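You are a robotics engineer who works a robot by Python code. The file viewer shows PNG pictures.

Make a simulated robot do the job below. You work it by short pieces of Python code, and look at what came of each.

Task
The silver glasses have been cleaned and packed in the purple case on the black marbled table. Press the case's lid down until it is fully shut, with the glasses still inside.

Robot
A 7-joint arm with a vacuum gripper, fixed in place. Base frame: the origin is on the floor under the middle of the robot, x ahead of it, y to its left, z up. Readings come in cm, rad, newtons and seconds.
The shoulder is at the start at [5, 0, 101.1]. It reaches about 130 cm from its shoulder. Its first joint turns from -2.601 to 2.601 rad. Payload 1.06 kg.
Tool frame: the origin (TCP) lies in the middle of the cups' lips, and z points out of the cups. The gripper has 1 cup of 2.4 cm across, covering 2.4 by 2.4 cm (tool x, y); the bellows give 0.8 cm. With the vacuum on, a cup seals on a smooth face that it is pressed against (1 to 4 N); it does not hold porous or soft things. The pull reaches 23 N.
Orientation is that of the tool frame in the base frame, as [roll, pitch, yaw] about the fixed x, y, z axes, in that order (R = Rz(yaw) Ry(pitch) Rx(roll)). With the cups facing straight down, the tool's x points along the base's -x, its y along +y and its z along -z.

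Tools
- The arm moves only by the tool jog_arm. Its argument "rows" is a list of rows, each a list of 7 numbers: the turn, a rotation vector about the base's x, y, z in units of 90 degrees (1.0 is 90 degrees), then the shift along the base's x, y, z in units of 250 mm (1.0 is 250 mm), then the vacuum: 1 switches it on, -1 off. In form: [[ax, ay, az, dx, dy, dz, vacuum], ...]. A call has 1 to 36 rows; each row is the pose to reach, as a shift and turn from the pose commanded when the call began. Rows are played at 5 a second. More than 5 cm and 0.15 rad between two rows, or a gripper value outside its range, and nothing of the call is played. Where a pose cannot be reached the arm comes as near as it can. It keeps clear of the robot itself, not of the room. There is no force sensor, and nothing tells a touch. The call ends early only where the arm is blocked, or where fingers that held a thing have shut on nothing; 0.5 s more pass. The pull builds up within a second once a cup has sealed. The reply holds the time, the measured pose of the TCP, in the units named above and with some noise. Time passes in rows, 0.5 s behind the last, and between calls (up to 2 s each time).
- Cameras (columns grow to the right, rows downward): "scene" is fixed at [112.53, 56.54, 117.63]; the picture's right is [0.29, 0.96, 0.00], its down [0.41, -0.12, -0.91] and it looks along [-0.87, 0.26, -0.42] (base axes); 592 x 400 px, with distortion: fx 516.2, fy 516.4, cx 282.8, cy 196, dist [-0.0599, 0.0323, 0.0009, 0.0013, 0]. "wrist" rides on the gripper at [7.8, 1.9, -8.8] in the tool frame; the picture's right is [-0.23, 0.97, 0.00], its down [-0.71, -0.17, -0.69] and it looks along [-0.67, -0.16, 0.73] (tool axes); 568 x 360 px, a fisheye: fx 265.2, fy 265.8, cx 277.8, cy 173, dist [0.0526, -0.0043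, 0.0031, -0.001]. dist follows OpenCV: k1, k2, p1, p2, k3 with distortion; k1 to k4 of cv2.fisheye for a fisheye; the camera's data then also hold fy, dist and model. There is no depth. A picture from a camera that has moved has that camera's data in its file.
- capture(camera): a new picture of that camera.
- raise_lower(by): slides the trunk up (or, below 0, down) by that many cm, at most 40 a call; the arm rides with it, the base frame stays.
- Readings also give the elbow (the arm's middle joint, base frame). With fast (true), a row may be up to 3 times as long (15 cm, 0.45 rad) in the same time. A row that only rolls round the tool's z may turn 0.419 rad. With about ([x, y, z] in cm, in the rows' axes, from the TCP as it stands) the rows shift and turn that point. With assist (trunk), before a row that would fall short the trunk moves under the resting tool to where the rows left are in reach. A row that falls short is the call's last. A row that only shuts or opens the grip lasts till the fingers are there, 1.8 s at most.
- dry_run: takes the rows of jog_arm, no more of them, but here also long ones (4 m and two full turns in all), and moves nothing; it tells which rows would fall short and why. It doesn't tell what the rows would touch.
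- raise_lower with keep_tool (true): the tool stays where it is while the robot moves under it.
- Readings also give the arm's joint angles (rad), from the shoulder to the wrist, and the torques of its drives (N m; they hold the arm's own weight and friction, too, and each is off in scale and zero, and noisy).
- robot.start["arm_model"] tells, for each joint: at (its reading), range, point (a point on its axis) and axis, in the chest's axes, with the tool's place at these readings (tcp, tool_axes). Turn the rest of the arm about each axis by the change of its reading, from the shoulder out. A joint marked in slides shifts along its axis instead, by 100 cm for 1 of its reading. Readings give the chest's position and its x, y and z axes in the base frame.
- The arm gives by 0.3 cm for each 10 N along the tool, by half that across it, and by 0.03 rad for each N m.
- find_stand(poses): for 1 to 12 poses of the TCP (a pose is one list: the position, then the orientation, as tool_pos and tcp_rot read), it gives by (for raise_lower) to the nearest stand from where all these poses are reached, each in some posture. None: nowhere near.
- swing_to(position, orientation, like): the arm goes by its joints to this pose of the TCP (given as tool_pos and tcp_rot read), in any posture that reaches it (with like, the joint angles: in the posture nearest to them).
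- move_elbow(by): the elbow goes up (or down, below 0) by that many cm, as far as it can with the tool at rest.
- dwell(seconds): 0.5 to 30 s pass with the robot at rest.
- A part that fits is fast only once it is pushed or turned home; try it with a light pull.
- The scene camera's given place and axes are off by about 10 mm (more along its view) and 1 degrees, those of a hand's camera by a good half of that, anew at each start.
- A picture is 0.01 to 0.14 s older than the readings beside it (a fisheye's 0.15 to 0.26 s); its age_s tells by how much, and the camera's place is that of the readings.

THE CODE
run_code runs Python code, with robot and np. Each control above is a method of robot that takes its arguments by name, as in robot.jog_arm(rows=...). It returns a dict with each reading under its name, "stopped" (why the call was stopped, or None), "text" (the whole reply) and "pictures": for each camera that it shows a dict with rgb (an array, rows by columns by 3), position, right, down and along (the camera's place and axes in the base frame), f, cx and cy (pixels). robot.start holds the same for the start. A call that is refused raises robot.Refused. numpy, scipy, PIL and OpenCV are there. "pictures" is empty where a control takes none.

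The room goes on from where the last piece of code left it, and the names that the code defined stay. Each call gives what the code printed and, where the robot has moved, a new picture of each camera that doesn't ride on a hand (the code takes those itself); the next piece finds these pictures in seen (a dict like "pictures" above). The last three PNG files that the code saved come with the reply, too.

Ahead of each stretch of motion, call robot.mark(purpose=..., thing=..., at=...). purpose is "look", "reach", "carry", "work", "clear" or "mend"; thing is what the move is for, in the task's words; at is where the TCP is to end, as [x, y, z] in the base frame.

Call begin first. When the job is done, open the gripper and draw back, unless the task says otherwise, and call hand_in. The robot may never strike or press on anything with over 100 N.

Request:
begin()

```text
The code runs in /workdir/runs/start0.
time: 0.0
tool_pos: [11.23, 73.89, 97.45]
tcp_rot: [-3.141, 0.0, -3.141]
joint angles: [-1.485, 1.778, 0.133, 0.145, 0.0, -1.778, 1.485]
joint torques: [1.11, 21.74, 9.45, 7.54, 0.02, -0.09, -0.23]
elbow: [10.46, 64.07, 115.02]
trunk travel left (down, up): [-50.6, 20.4]
chest position: [-0.0, 0.07, 101.15]
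chest axes: [[1.0, 0.0004, 0.0001], [-0.0004, 1.0, -0.0002], [-0.0001, 0.0002, 1.0]]
at 0 s; pictures: scene
```

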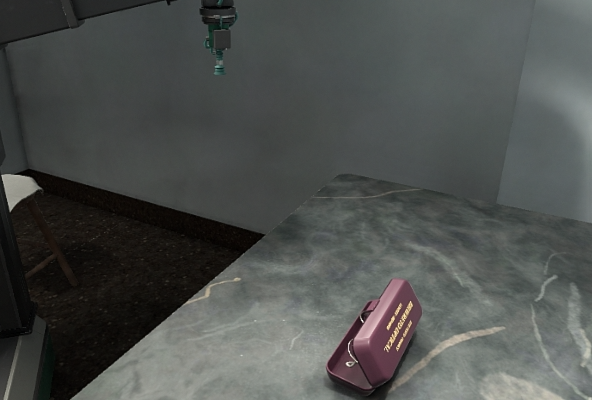

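```python
import cv2
from PIL import Image
s=robot.start
for k,v in s.items():
    if k!='pictures': print(k, v)
for c,p in s['pictures'].items():
    print(c,{k:v for k,v in p.items() if k!='rgb'})
p=s['pictures']['scene']
im=Image.fromarray(p['rgb'])
im.crop((300,260,450,400)).resize((1050,980),Image.LANCZOS).save('crop.png')
w=robot.capture(camera='wrist')
pw=w['pictures']['wrist']
print({k:v for k,v in pw.items() if k!='rgb'})
Image.fromarray(pw['rgb']).resize((1136,720),Image.LANCZOS).save('w0.png')
```

```text
stopped None
text time: 0.0
tool_pos: [11.23, 73.89, 97.45]
tcp_rot: [-3.141, 0.0, -3.141]
joint angles: [-1.485, 1.778, 0.133, 0.145, 0.0, -1.778, 1.485]
joint torques: [1.11, 21.74, 9.45, 7.54, 0.02, -0.09, -0.23]
elbow: [10.46, 64.07, 115.02]
trunk travel left (down, up): [-50.6, 20.4]
chest position: [-0.0, 0.07, 101.15]
chest axes: [[1.0, 0.0004, 0.0001], [-0.0004, 1.0, -0.0002], [-0.0001, 0.0002, 1.0]]
time 0.0
tool_pos [11.23, 73.89, 97.45]
tcp_rot [-3.141, 0.0, -3.141]
joint angles [-1.485, 1.778, 0.133, 0.145, 0.0, -1.778, 1.485]
joint torques [1.11, 21.74, 9.45, 7.54, 0.02, -0.09, -0.23]
elbow [10.46, 64.07, 115.02]
trunk travel left (down, up) [-50.6, 20.4]
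chest position [-0.0, 0.07, 101.15]
chest axes [[1.0, 0.0004, 0.0001], [-0.0004, 1.0, -0.0002], [-0.0001, 0.0002, 1.0]]
arm_model {'at': [-1.48597, 1.77884, 0.13299, 0.14451, 0.0, -1.77884, 1.48562], 'range': [[-2.56563, 2.56563], [0.66323, 2.40855], [0.0, 0.31416], [0.0, 0.31416], [-2.86234, 2.86234], [-2.00713, 2.00713], [-3.00197, 3.00197]], 'point': [[5.01, -0.02, -12.99], [5.01, -0.02, 0.01], [9.09, 48.04, 10.2], [10.45, 64.07, 13.6], [10.45, 64.07, 13.6], [11.28, 73.82, 15.66], [11.28, 73.82, 9.16]], 'axis': [[-0.0001, 0.0002, -1.0], [0.9964, -0.0847, -0.0001], [0.0829, 0.9749, 0.2067], [0.0829, 0.9749, 0.2067], [0.0829, 0.9749, 0.2067], [0.9964, -0.0847, 0.0], [0.0, 0.0002, -1.0]], 'slides': [False, False, True, True, False, False, False], 'tcp': [11.28, 73.82, -3.64], 'tool_axes': [[-1.0, -0.0004, 0.0], [-0.0004, 1.0, 0.0002], [0.0, 0.0002, -1.0]]}
scene {'position': array([112.53,  56.54, 117.63]), 'right': array([0.2902, 0.957 , 0.    ]), 'down': array([ 0.406 , -0.1231, -0.9056]), 'along': array([-0.8666,  0.2627, -0.4242]), 'f': 516.2, 'cx': 282.8, 'cy': 196.0, 'fy': 516.4, 'dist': array([-0.0599,  0.0323,  0.0009,  0.0013,  0.    ]), 'model': 'radial', 'age_s': 0.022}
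wrist {'position': array([  3.48,  75.66, 106.24]), 'right': array([ 2.342e-01,  9.721e-01, -3.000e-04]), 'down': array([ 0.7078, -0.1704,  0.6856]), 'along': array([ 0.6665, -0.1608, -0.728 ]), 'f': 265.2, 'cx': 277.8, 'cy': 173.0, 'fy': 265.8, 'dist': array([ 0.0526, -0.0043,  0.0031, -0.001 ]), 'model': 'fisheye', 'age_s': 0.223}
{'position': array([  3.48,  75.66, 106.24]), 'right': array([ 2.342e-01,  9.721e-01, -3.000e-04]), 'down': array([ 0.7078, -0.1704,  0.6856]), 'along': array([ 0.6665, -0.1608, -0.728 ]), 'f': 265.2, 'cx': 277.8, 'cy': 173.0, 'fy': 265.8, 'dist': array([ 0.0526, -0.0043,  0.0031, -0.001 ]), 'model': 'fisheye', 'age_s': 0.223}
at 0 s; pictures: crop.png, w0.png
```

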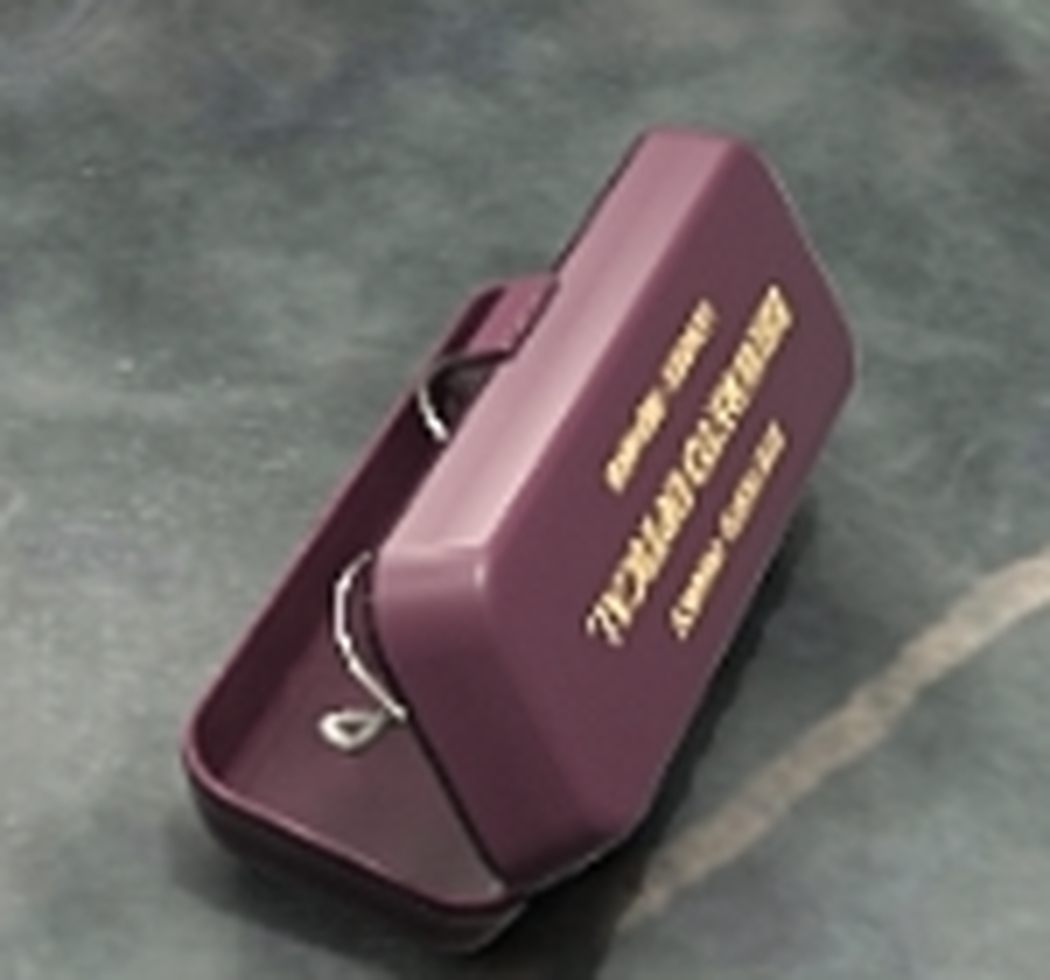

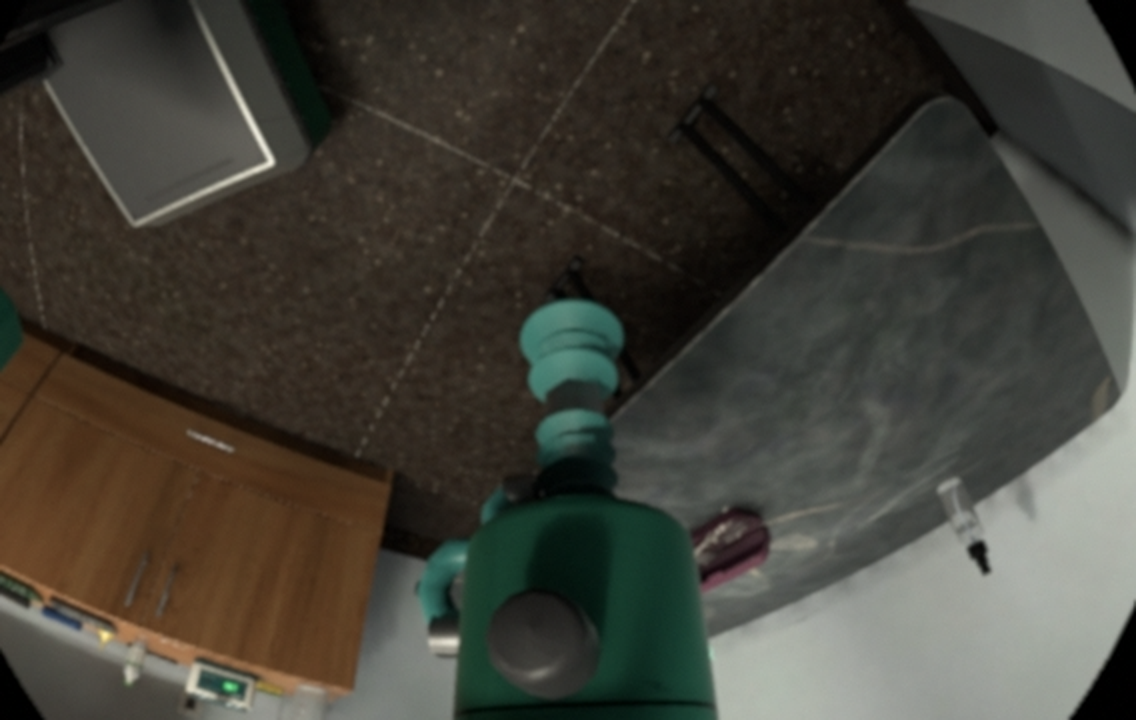

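```python
def K(p): return np.array([[p['f'],0,p['cx']],[0,p['fy'],p['cy']],[0,0,1.]])
def Rc(p): return np.array([p['right'],p['down'],p['along']]).T
def ray(p,uv):
    a=np.array(uv,float).reshape(-1,1,2)
    if p['model']=='fisheye': n=cv2.fisheye.undistortPoints(a,K(p),np.array(p['dist']))
    else: n=cv2.undistortPoints(a,K(p),np.array(p['dist']))
    d=Rc(p)@np.r_[n.ravel(),1]
    return np.array(p['position']),d/np.linalg.norm(d)
def proj(p,X):
    X=np.array(X,float).reshape(-1,3)
    c=((X-p['position'])@Rc(p)).reshape(-1,1,3)
    if p['model']=='fisheye': u,_=cv2.fisheye.projectPoints(c,np.zeros(3),np.zeros(3),K(p),np.array(p['dist']))
    else: u,_=cv2.projectPoints(c,np.zeros(3),np.zeros(3),K(p),np.array(p['dist']))
    return u.reshape(-1,2)
def tri(obs):
    A=np.zeros((3,3));b=np.zeros(3);rs=[]
    for p,uv in obs:
        o,d=ray(p,uv);M=np.eye(3)-np.outer(d,d);A+=M;b+=M@o;rs.append((o,M))
    X=np.linalg.solve(A,b)
    return X.round(2),[round(float(np.linalg.norm(M@(X-o))),2) for o,M in rs]
def onz(p,uv,z):
    o,d=ray(p,uv);return o+d*(z-o[2])/d[2]
def avg(cam,n=8):
    ps=[robot.capture(camera=cam)['pictures'][cam] for _ in range(n)]
    q=dict(ps[-1]);q['rgb']=np.mean([x['rgb'].astype(float) for x in ps],0).round().astype(np.uint8)
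    for k in ['position','right','down','along']: q[k]=np.mean([x[k] for x in ps],0)
    return q
def crop(p,box,sc,name,gamma=1.0):
    a=(255*(p['rgb']/255.)**gamma).astype(np.uint8)
    im=Image.fromarray(a).crop(box).resize(((box[2]-box[0])*sc,(box[3]-box[1])*sc),Image.BICUBIC);im.save(name);return im
S0=avg('scene');W0=avg('wrist')
crop(S0,(0,0,592,400),2,'s0.png',0.8)
crop(W0,(320,220,450,320),8,'w0c.png',0.8)
crop(W0,(290,20,568,340),4,'w0d.png',0.9)
print(tri([(S0,(342,174)),(W0,(470,48))]))
print(tri([(S0,(312,197)),(W0,(403,120))]))
print(tri([(S0,(504,328)),(W0,(419,253))]))
```

```text
(array([16.38, 99.3 , 74.09]), [0.07, 0.07])
(array([26.33, 88.88, 74.5 ]), [0.23, 0.23])
(array([70.69, 98.95, 74.3 ]), [0.06, 0.06])
at 0 s; pictures: s0.png, w0c.png, w0d.png
```

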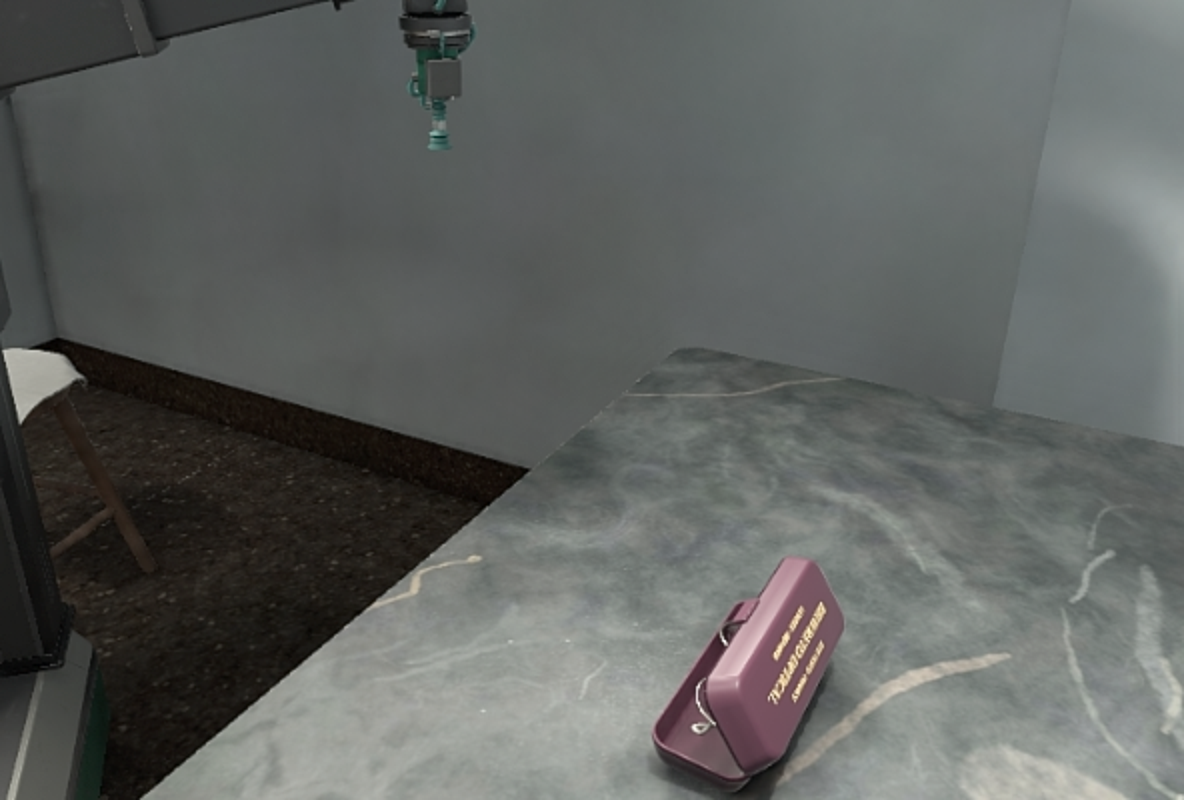

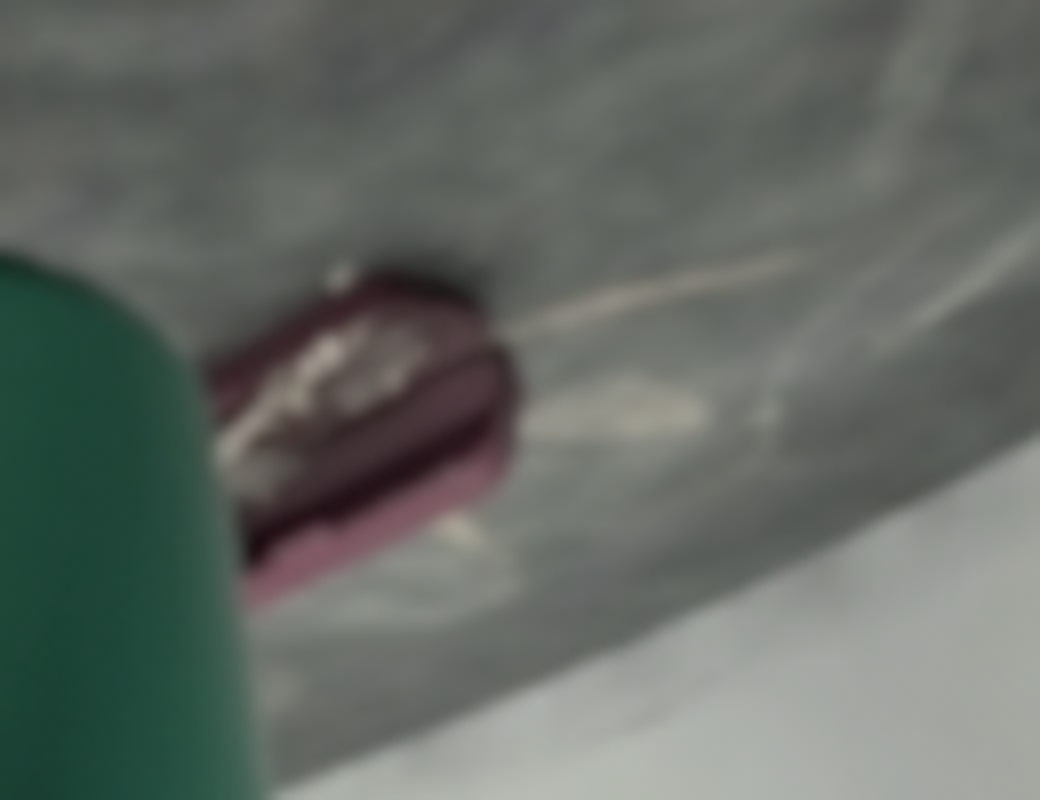

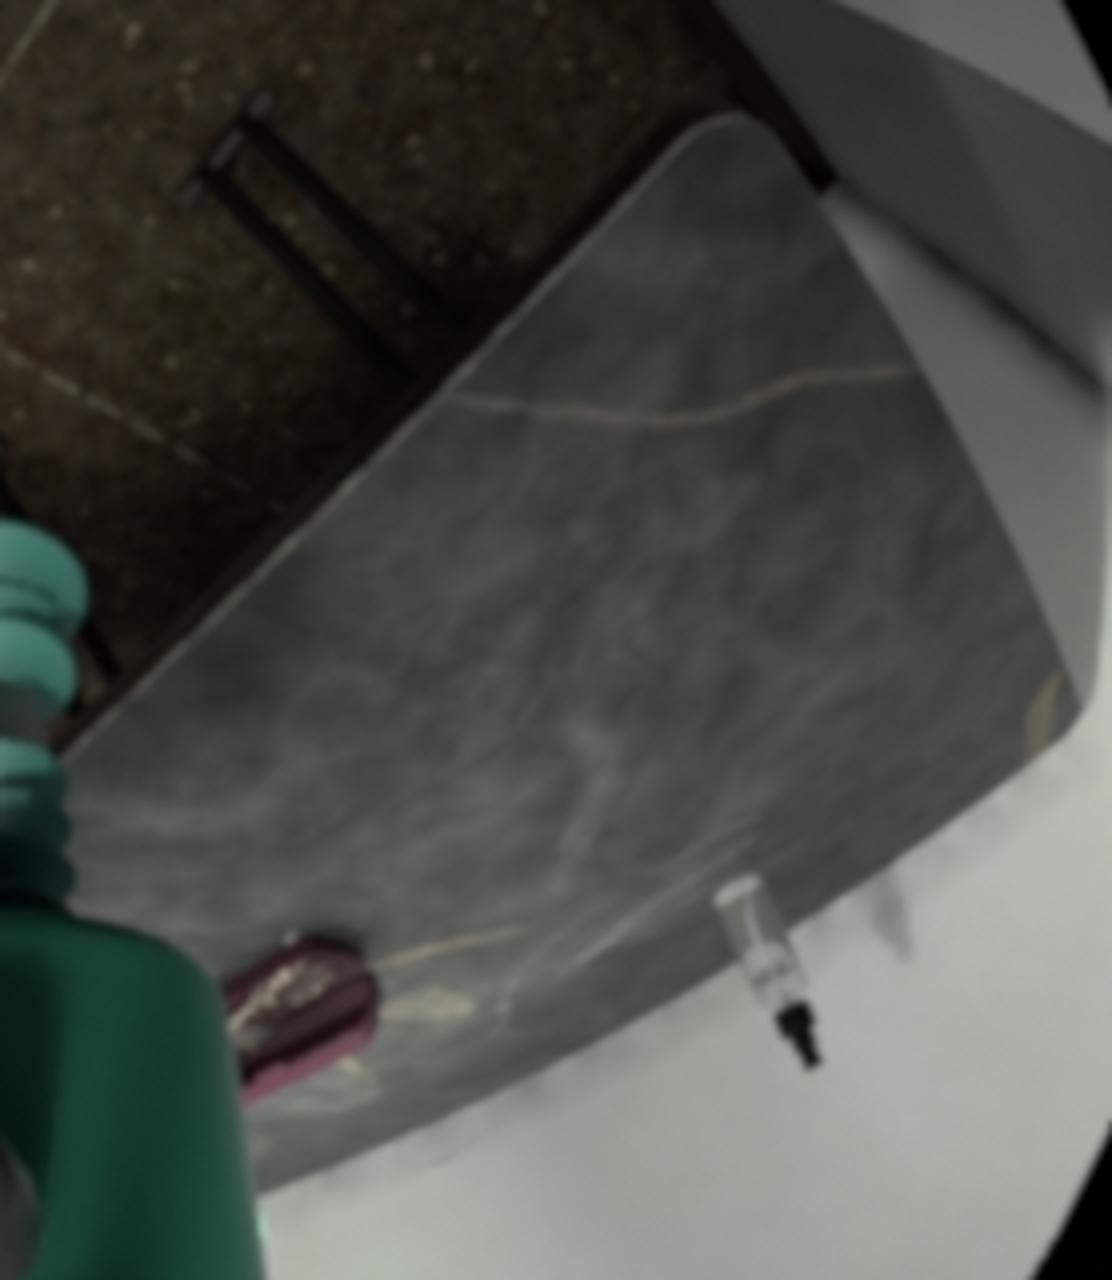

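```python
def c7(u,v): return (300+u/7-0.5,260+v/7-0.5)
for n,uv in dict(nf=(175,765),nh=(490,925),ff=(490,270),f1=(205,705),f2=(450,330),e1=(230,800),e2=(430,900),h=(505,890)).items():
    print(n,onz(S0,c7(*uv),76.5).round(1))
print('bottom',onz(S0,c7(460,955),74.3).round(1))
print('lid far top',tri([(S0,c7(735,140)),(W0,(320+490/8,220+490/8))]))
print('bottle',onz(W0,(474,242),74.3))
print('table', [onz(W0,u,74.3).round(0) for u in [(560,198),(355,318),(310,205)]])
print('tcp in scene',proj(S0,s['tool_pos']), 'wrist', proj(W0,s['tool_pos']))
crop(S0,(315,270,435,400),9,'crop.png',0.7)
crop(S0,(180,0,260,90),9,'tool.png',0.7)
```

```text
nf [72.7 73.4 76.5]
nh [77.1 76.7 76.5]
ff [62.3 83.8 76.5]
f1 [71.6 74.3 76.5]
f2 [63.8 82.2 76.5]
e1 [73.6 74.  76.5]
e2 [76.4 76.1 76.5]
h [76.6 77.2 76.5]
bottom [75.7 77.1 74.3]
lid far top (array([66.49, 86.08, 81.74]), [0.05, 0.05])
bottle [ 72.15926212 116.83964499  74.3       ]
table [array([ 61., 145.,  74.]), array([125.,  81.,  74.]), array([42., 73., 74.])]
tcp in scene [[217.74654965  68.81937056]] wrist [[279.97227525 167.63124304]]
at 0 s; pictures: crop.png, tool.png
```

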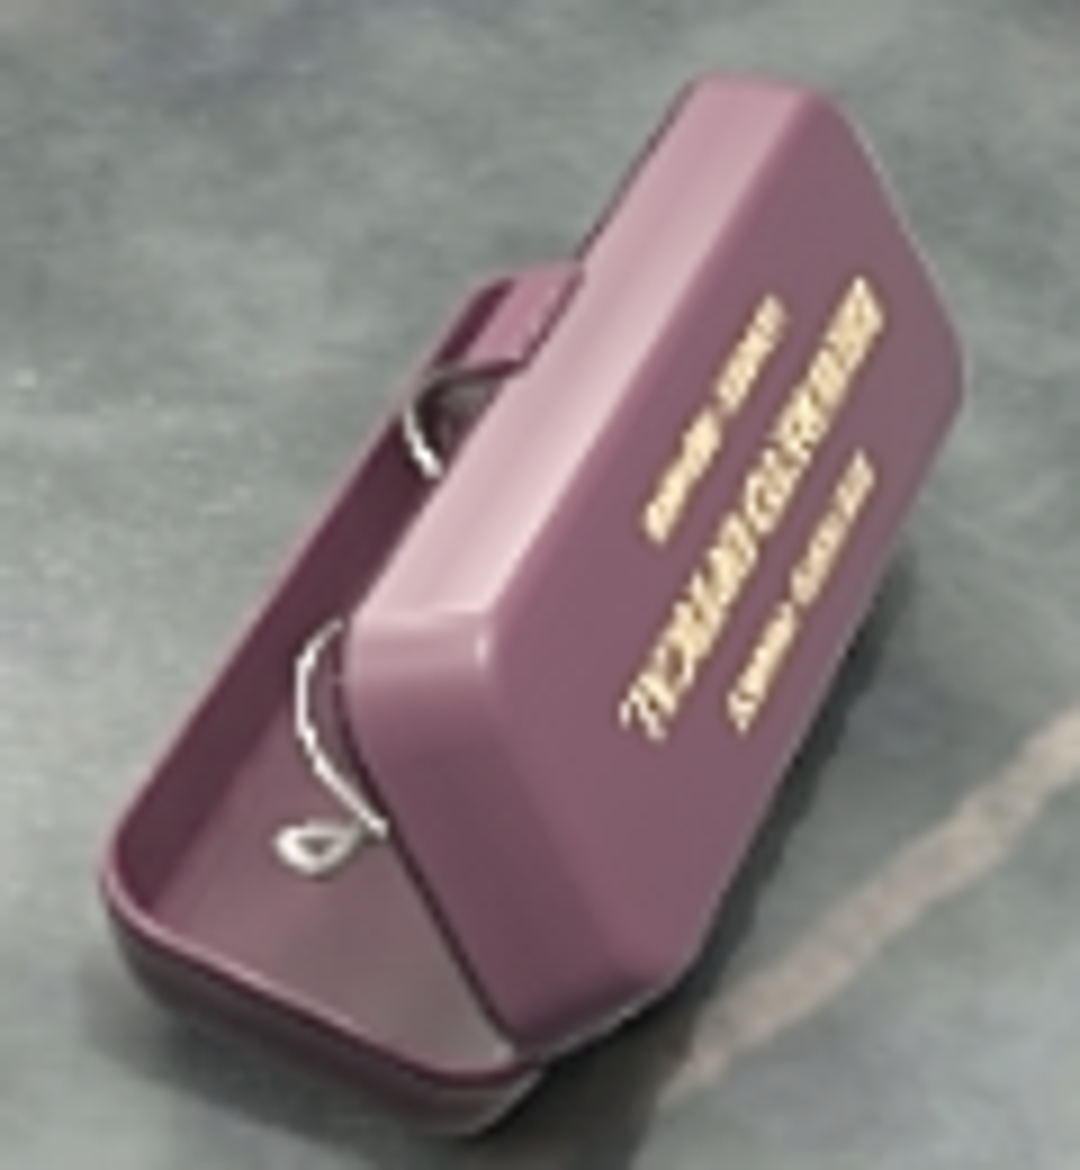

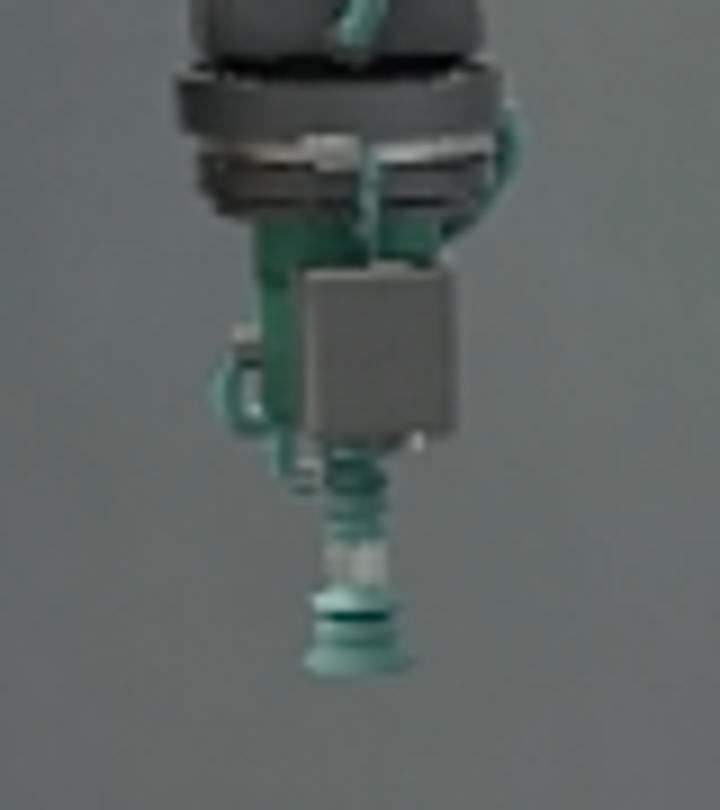

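```python
from scipy.optimize import least_squares
from scipy.spatial import ConvexHull
from scipy.spatial.transform import Rotation as Rot
def c9(l): return np.array([(315+u/9-0.5,270+v/9-0.5) for u,v in l])
base_rim=c9([(103,870),(130,805),(250,625),(400,405),(480,288),(110,900),(150,945),(280,1015),(400,1075),(450,1088),(500,1080)])
lid_rim=c9([(510,1040),(450,940),(385,820),(352,740),(342,680),(352,620),(440,475),(600,225),(690,90),(715,74)])
lid_sil=c9([(780,78),(835,100),(900,215),(955,320),(965,380),(905,520),(800,745),(700,950),(660,995),(590,1035)])
base_sil=c9([(125,965),(170,1012),(290,1075),(400,1125),(455,1135),(490,1120)])
def rr(L,W,r,ins=0,n=10):
    out=[]
    for (sx,sy,a0) in [(1,1,0),(-1,1,90),(-1,-1,180),(1,-1,270)]:
        for a in np.radians(np.linspace(a0,a0+90,n)):
            out.append((sx*(L/2-r)+(r-ins)*np.cos(a),W/2+sy*(W/2-r)+(r-ins)*np.sin(a)))
    return np.array(out)
def model(q,th=None):
    hx,hy,zt,yaw,L,W,r,hb,hl,t,e=q[:11]
    if th is None: th=t
    H=np.array([hx,hy,zt+hb]);U=np.array([np.cos(yaw),np.sin(yaw),0]);Z=np.array([0,0,1.]);A=np.cross(U,Z)
    Ul=U*np.cos(th)+Z*np.sin(th);Nl=-U*np.sin(th)+Z*np.cos(th)
    f=lambda o,u,n,h:H+o[:,:1]*A+o[:,1:]*u+h*n
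    o=rr(L,W,r)
    br=f(o,U,Z,0);lr=f(o,Ul,Nl,0)
    bs=[br];ls=[lr]
    for a in np.radians([0,22,45,68,90]):
        oo=rr(L,W,r,e*(1-np.cos(a)))
        bs.append(f(oo,U,Z,-(hb-e+e*np.sin(a))));ls.append(f(oo,Ul,Nl,hl-e+e*np.sin(a)))
    return dict(br=br,lr=lr,bs=np.vstack(bs),ls=np.vstack(ls),lt=ls[-1],H=H,U=U,A=A,Ul=Ul,Nl=Nl)
def dpoly(P,poly):
    a=poly;b=np.roll(poly,-1,0);d=b-a
    out=[]
    for x in P:
        t=np.clip(((x-a)*d).sum(1)/((d*d).sum(1)+1e-12),0,1);v=x-(a+t[:,None]*d);n=np.linalg.norm(v,axis=1);i=n.argmin()
        out.append(n[i]*np.sign(d[i,0]*v[i,1]-d[i,1]*v[i,0]))
    return np.array(out)
def hull(u): return u[ConvexHull(u).vertices]
def resS(q,S):
    m=model(q)
    return np.r_[dpoly(base_rim,proj(S,m['br'])),dpoly(lid_rim,proj(S,m['lr'])),dpoly(lid_sil,hull(proj(S,m['ls']))),dpoly(base_sil,hull(proj(S,m['bs'])))]
q0=np.array([72,82,74.3,np.radians(225),16,6,1.2,2.2,2,1.1,0.5])
r=least_squares(lambda q:np.r_[resS(q,S0),(q[2]-74.3)*20,(q[10]-0.5)*2],q0)
q=r.x;print(q.round(2),np.degrees(q[[3,9]]),np.abs(r.fun).max())
def overlay(p,q,box,sc,name,th=None,gamma=0.7,pts=None):
    im=np.array(crop(p,box,sc,name,gamma));m=model(q,th)
    g=lambda u:((u+0.5-np.array(box[:2]))*sc).round().astype(np.int32)
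    for poly,c in [(proj(p,m['br']),(0,255,0)),(proj(p,m['lr']),(255,255,0)),(hull(proj(p,m['ls'])),(0,255,255)),(hull(proj(p,m['bs'])),(0,128,255))]:
        cv2.polylines(im,[g(poly)],True,c,1,cv2.LINE_AA)
    if pts is not None:
        for u in g(proj(p,pts)): cv2.circle(im,tuple(int(x) for x in u),3,(255,0,0),-1)
    Image.fromarray(im).save(name)
overlay(S0,q,(315,270,435,400),8,'ov.png')
overlay(W0,q,(320,220,450,320),8,'ovw.png')
m=model(q);print(m['H'],m['U'],m['H']+m['Ul']*q[5]+m['Nl']*q[8], m['ls'][:,2].max())
```

```text
[71.82 82.89 74.3   3.91 15.38  6.34  2.    1.64  1.7   1.02  1.36] [224.03557487  58.46507418] 2.8231512627882505
[71.82075545 82.8852859  75.93974518] [-0.71890835 -0.69510487  0.        ] [70.47828324 81.58726373 82.23566936] 81.70473105945374
at 0 s; pictures: ov.png, ovw.png
```

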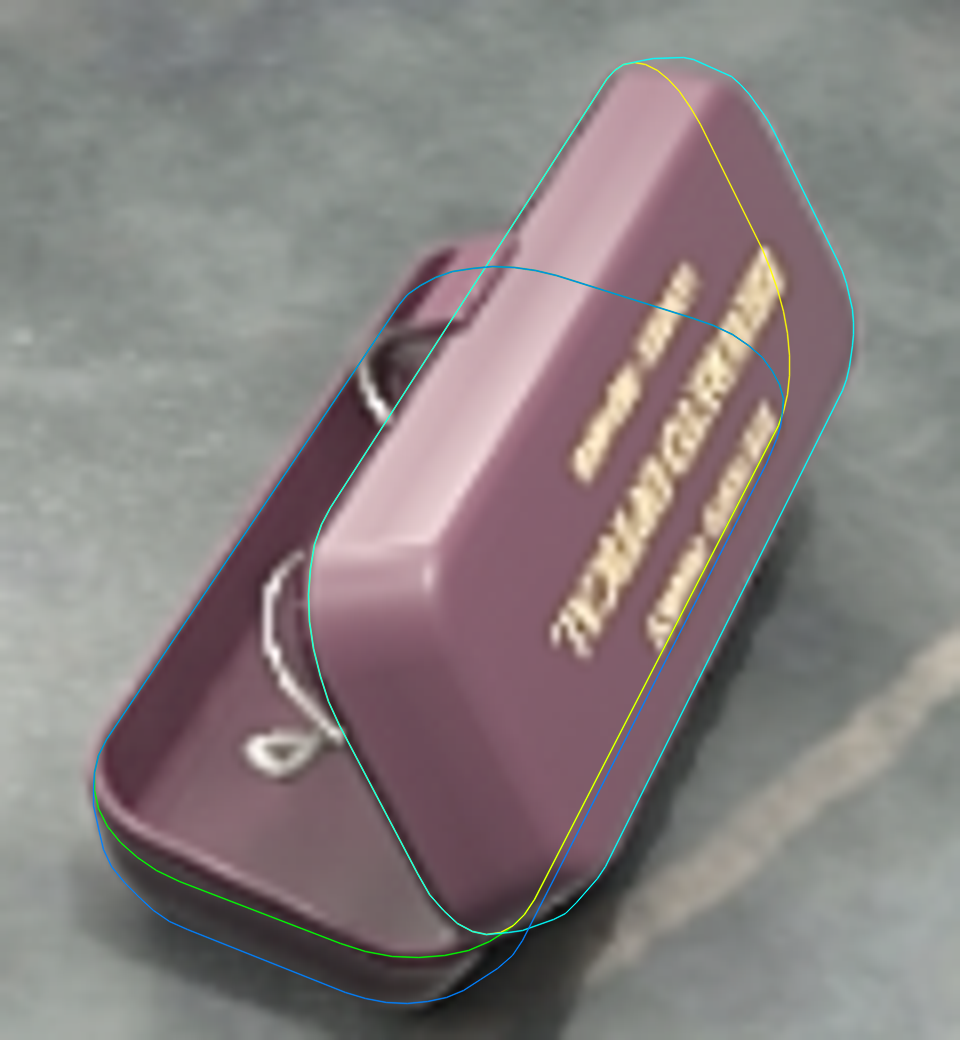

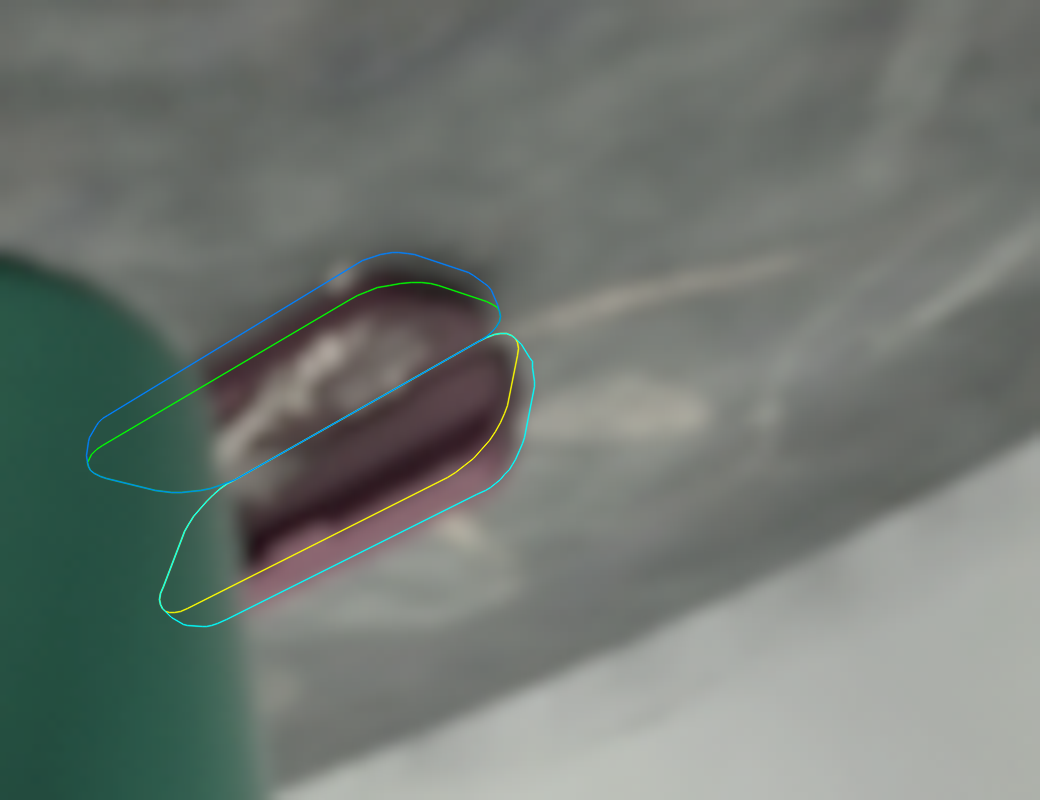

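```python
cmd=np.array(s['tool_pos'],float)
def rows_for(pts,vac=-1):
    return [[0,0,0,*((np.array(x)-cmd)/25).tolist(),vac] for x in pts]
def go(pts,vac=-1):
    global cmd
    r=robot.jog_arm(rows=rows_for(pts,vac));cmd=np.array(pts[-1],float);print(r['text'],r['stopped']);return r
def line(a,b,n):
    t=np.arange(1,n+1)/n;t=0.35*t+0.65*(3*t**2-2*t**3)
    return [np.array(a)+(np.array(b)-a)*x for x in t]
print(robot.dry_run(rows=rows_for([[61,80.5,89],[71,82,84],[70.5,81.6,82],[68,79.2,77]]))['text'])
P1=[61,80.5,89]
robot.mark(purpose='reach',thing="the purple case's lid",at=P1)
r1=go(line(cmd,P1,16))
S1=avg('scene');W1=avg('wrist')
crop(W1,(0,0,568,360),2,'w1.png',0.8)
```

```text
every row is in reach
time: 3.7
tool_pos: [60.98, 80.27, 89.03]
tcp_rot: [-3.141, 0.0, -3.139]
joint angles: [-0.962, 1.644, 0.246, 0.257, 0.0, -1.644, 0.96]
joint torques: [1.44, 28.24, 5.16, 4.78, -0.04, 0.0, -0.28]
elbow: [55.25, 72.1, 107.72]
joints allow a turn about the tool's z of: [1.92, -3.84]
trunk travel left (down, up): [-50.6, 20.4]
chest position: [-0.01, 0.06, 101.15]
chest axes: [[1.0, 0.0, 0.0002], [0.0, 1.0, -0.0001], [-0.0002, 0.0001, 1.0]] None
at 4 s; pictures: scene, w1.png
```

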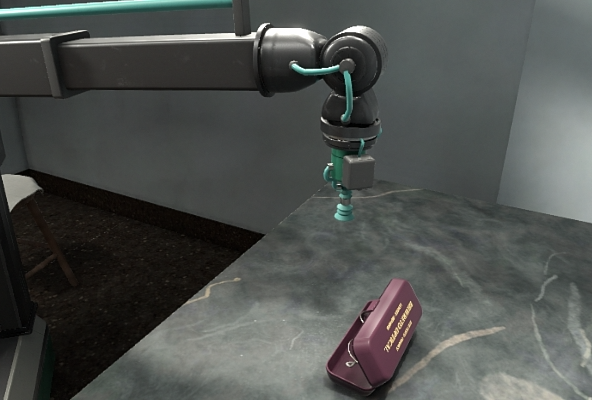

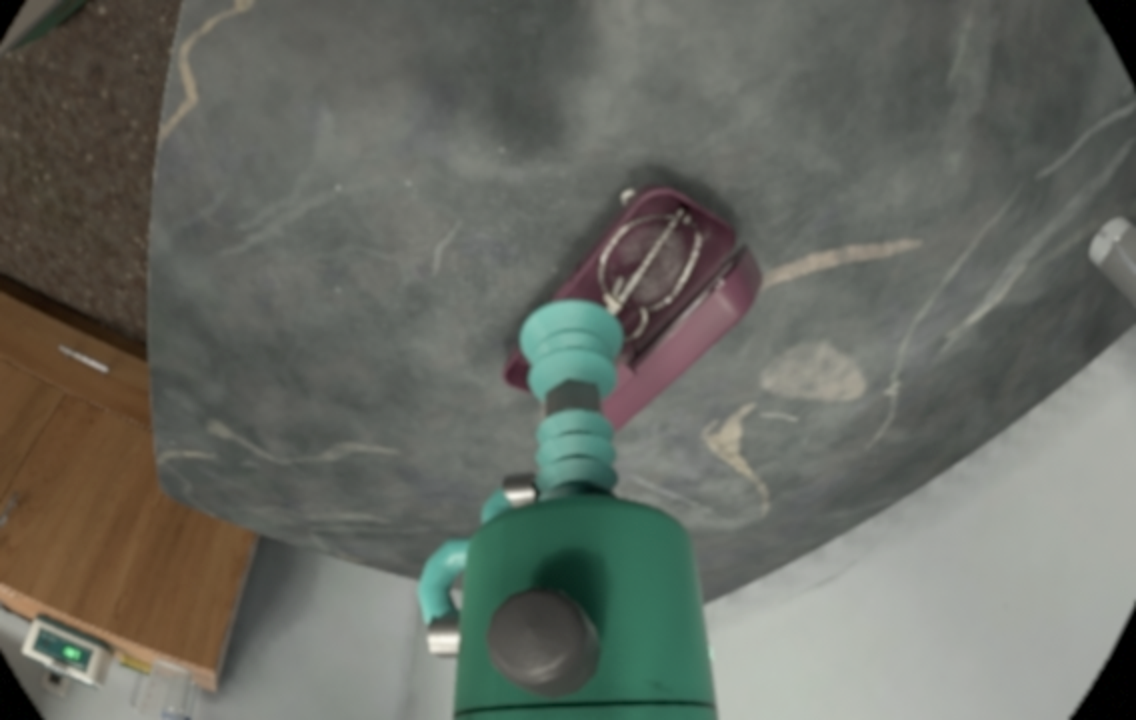

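```python
crop(W1,(240,80,400,225),7,'w1c.png',0.7)
overlay(W1,q,(240,80,400,225),7,'ovw.png')
crop(S1,(180,160,592,400),3,'s1.png',0.9)
print(proj(S1,r1['tool_pos']),W1['position'])
```

```text
[[346.2335652  212.78829856]] [53.18 82.27 97.92]
at 4 s; pictures: w1c.png, ovw.png, s1.png
```

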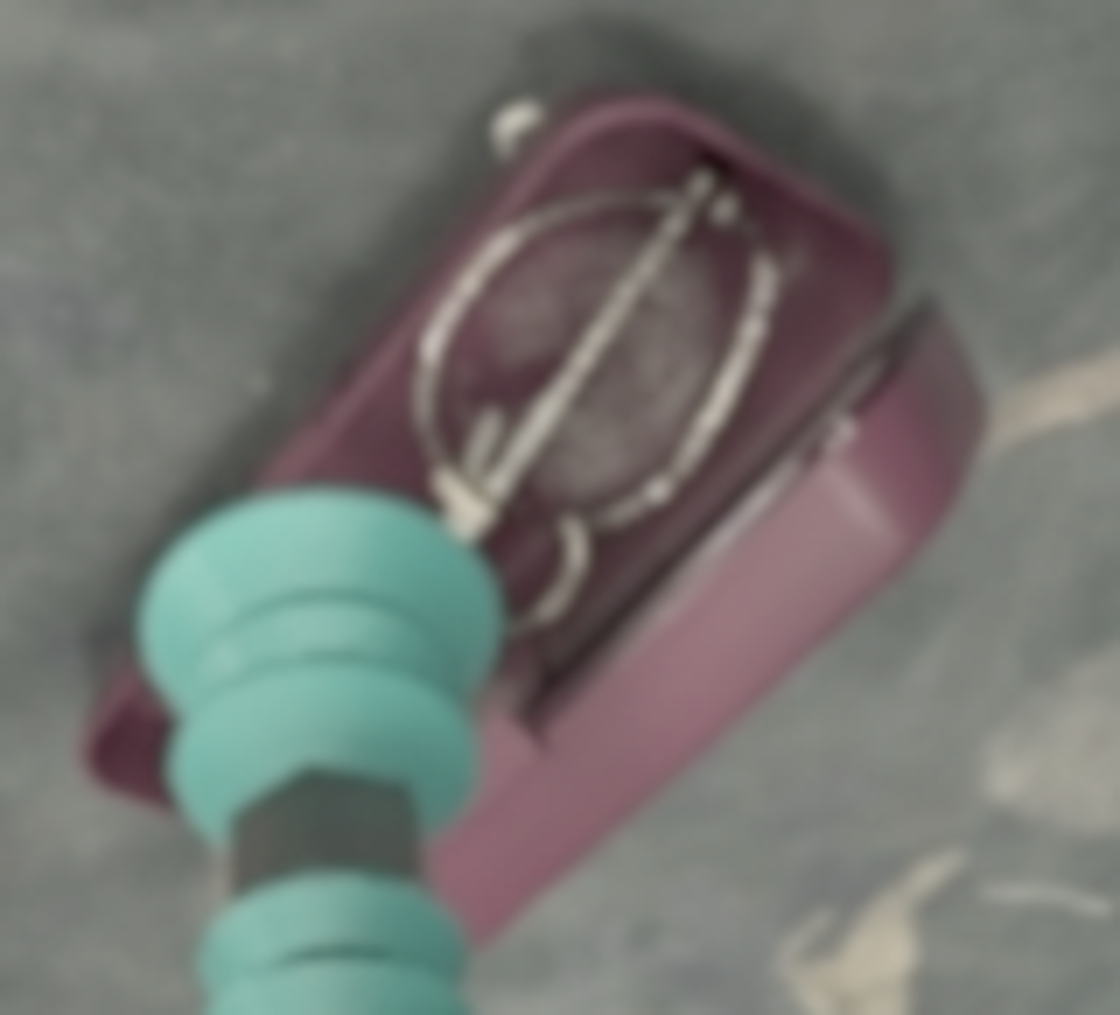

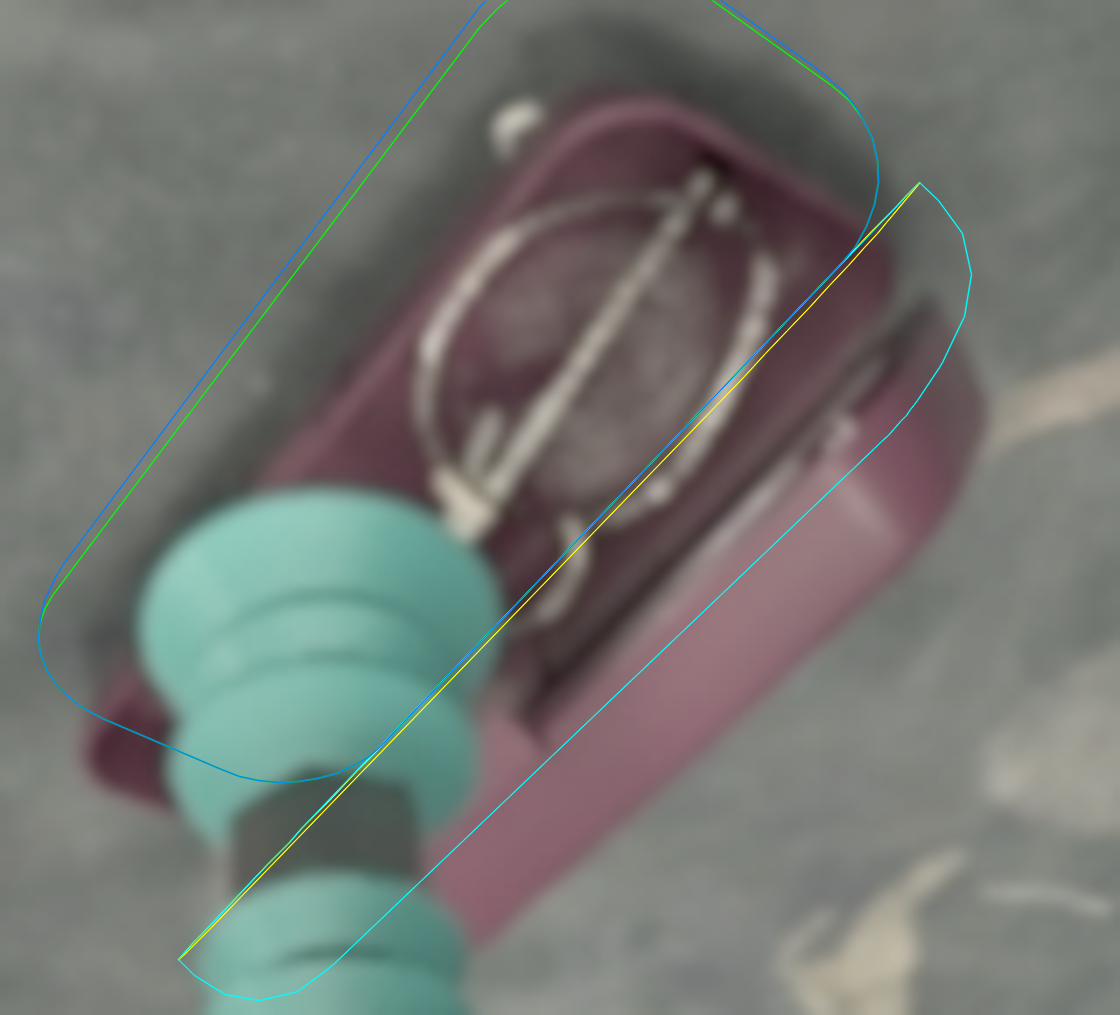

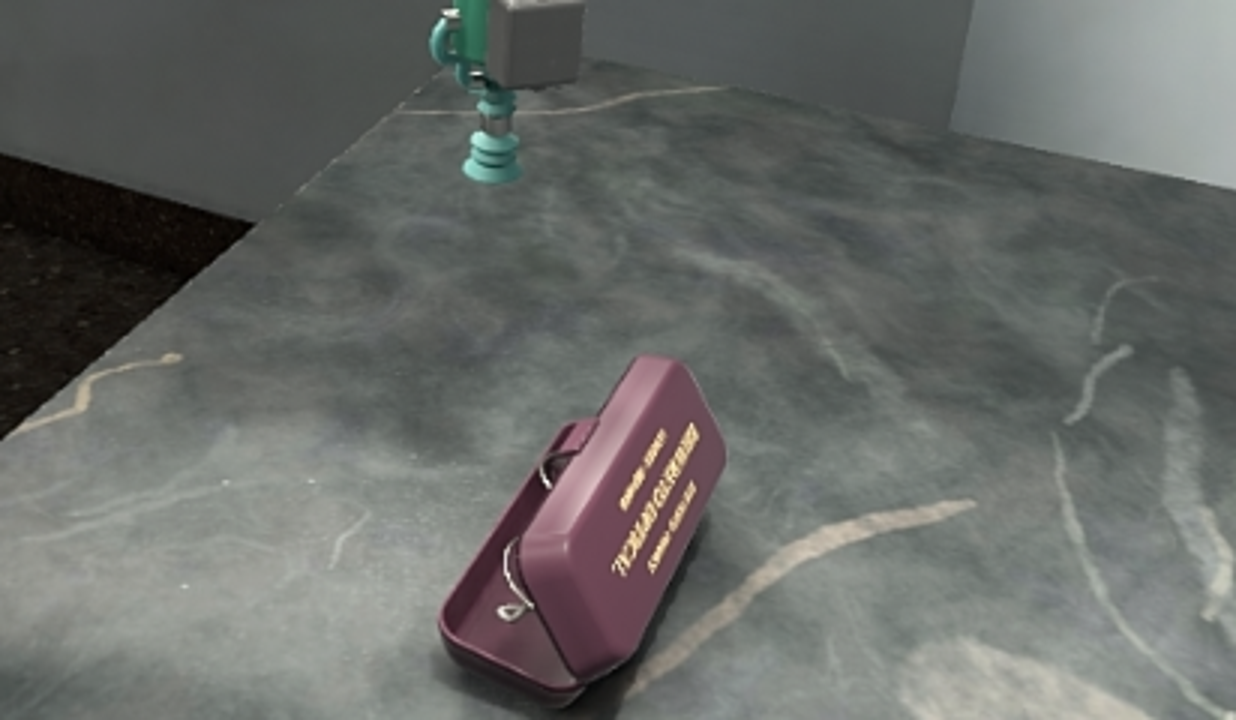

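```python
def s3(u,v): return (180+u/3-0.5,160+v/3-0.5)
def w2(u,v): return (u/2-0.5,v/2-0.5)
def adj(p,d):
    o=dict(p);R=Rc(p);U_,_,V_=np.linalg.svd(R);R=U_@V_
    o['position']=np.array(p['position'])+R@d[:3];R2=R@Rot.from_rotvec(d[3:6]).as_matrix()
    o['right'],o['down'],o['along']=R2.T;return o
pics=dict(S=S1,W0=W0,W1=W1)
feats=[dict(S=s3(175,358),W1=w2(243,5)),dict(S=s3(90,378),W1=w2(186,48)),dict(S=s3(80,408),W1=w2(191,100)),
dict(S=s3(252,483),W1=w2(338,188)),dict(S=s3(311,481),W1=w2(408,183)),dict(S=s3(368,513),W1=w2(459,223)),dict(S=s3(333,567),W1=w2(436,273)),
dict(S=s3(973,505),W1=w2(921,243),W0=(320+805/8-.5,220+262/8-.5)),dict(S=s3(1068,420),W1=w2(1041,176)),
dict(S=s3(395,111),W0=(290+450/4-.5,20+398/4-.5)),dict(S=s3(728,88),W0=(290+912/4-.5,20+372/4-.5)),
dict(W1=w2(893,387),W0=(320+765/8-.5,220+415/8-.5))]
crop(S1,(325,195,365,230),20,'cupS.png',0.8)
crop(W1,(250,140,322,200),14,'cupW.png',0.8)
cupS=[(np.array(s['tool_pos']),(219.3,73.4)),(np.array([60.98,80.35,89.05]),s3(492.5,172))]
cupW=np.array([(240+u/7-.5,80+v/7-.5) for u,v in [(138,625),(160,560),(225,508),(325,487),(420,508),(480,560),(503,625)]])
def cams(x): return {k:adj(p,x[:6] if k[0]=='S' else x[6:12]) for k,p in pics.items()}
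def resBA(x):
    C=cams(x);out=[]
    for f in feats:
        ws={k:1/np.linalg.norm(onz(C[k],u,x[12])-C[k]['position'])**2*C[k]['f']**2*ray(C[k],u)[1][2]**2 for k,u in f.items()}
        X=sum(onz(C[k],u,x[12])*ws[k] for k,u in f.items())/sum(ws.values())
        for k,u in f.items(): out+=list((proj(C[k],X)[0]-u)/0.6)
    for X,u in cupS: out+=list((proj(C['S'],X)[0]-u)/0.7)
    out+=list(x[:3]/[0.8,0.8,1.2])+list(x[3:6]/0.015)+list(x[6:9]/0.5)+list(x[9:12]/0.009)
    a=np.linspace(0,2*np.pi,60,endpoint=False)
    ring=cupS[1][0]+1.2*np.c_[np.cos(a),np.sin(a),0*a]
    out+=list(dpoly(cupW,proj(C['W1'],ring))/2)
    return np.array(out)
rb=least_squares(resBA,np.r_[np.zeros(12),75],loss='soft_l1');x=rb.x
print(x.round(3),rb.fun.round(1));print(np.sqrt(np.diag(np.linalg.inv(rb.jac.T@rb.jac))).round(3))
C=cams(x)
print('spot',tri([(C['W0'],(320+343/8-.5,220+275/8-.5)),(C['W1'],(240+515/7-.5,80+125/7-.5))]))
def ortho(p,z,x0=35,x1=100,y0=55,y1=115,sc=10):
    X,Y=np.meshgrid(np.arange(x0,x1,1/sc),np.arange(y0,y1,1/sc))
    u=proj(p,np.c_[X.ravel(),Y.ravel(),np.full(X.size,z)]).astype(np.float32).reshape(*X.shape,2)
    return cv2.remap(p['rgb'],u[...,0],u[...,1],cv2.INTER_CUBIC)
Image.fromarray(np.hstack([ortho(C['S'],x[12]),ortho(C['W1'],x[12])])).save('or.png')
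```

```text
[-2.0000e-02 -1.5800e-01 -1.8640e+00  5.0000e-03  3.0000e-03 -1.6000e-02
 -5.1900e-01 -8.3000e-02 -9.8900e-01 -7.0000e-03  1.0000e-02  5.0000e-03
  7.5117e+01] [ -2.1   1.    0.4  -0.7   2.7  -0.4  -0.8   0.4   0.1   0.4  -0.1  -0.3
 -10.2  -0.1   4.2  -0.1   0.2  -0.2  -0.1   0.1   0.1   0.6  -0.1  -0.4
   0.9  -0.7  -0.5   0.5  -0.2  -0.7  -0.4   0.5   0.5   0.    1.1   0.8
   0.2  -0.9   0.6  -0.4  -0.2   0.2  -2.1  -0.2   0.5   0.4   0.    0.1
  -0.1  -0.2   0.3  -0.1  -0.4  -0.2  -0.   -0.2  -1.6   0.3   0.2  -1.
  -1.   -0.2  -2.   -0.8   1.1   0.5   0.7   0.3   0.   -0.1  -0.    0.1
   0.9]
[0.367 0.307 0.561 0.004 0.005 0.002 0.082 0.077 0.141 0.004 0.004 0.003
 0.174]
spot (array([64.94, 82.85, 75.23]), [0.12, 0.12])
at 4 s; pictures: cupS.png, cupW.png, or.png
```

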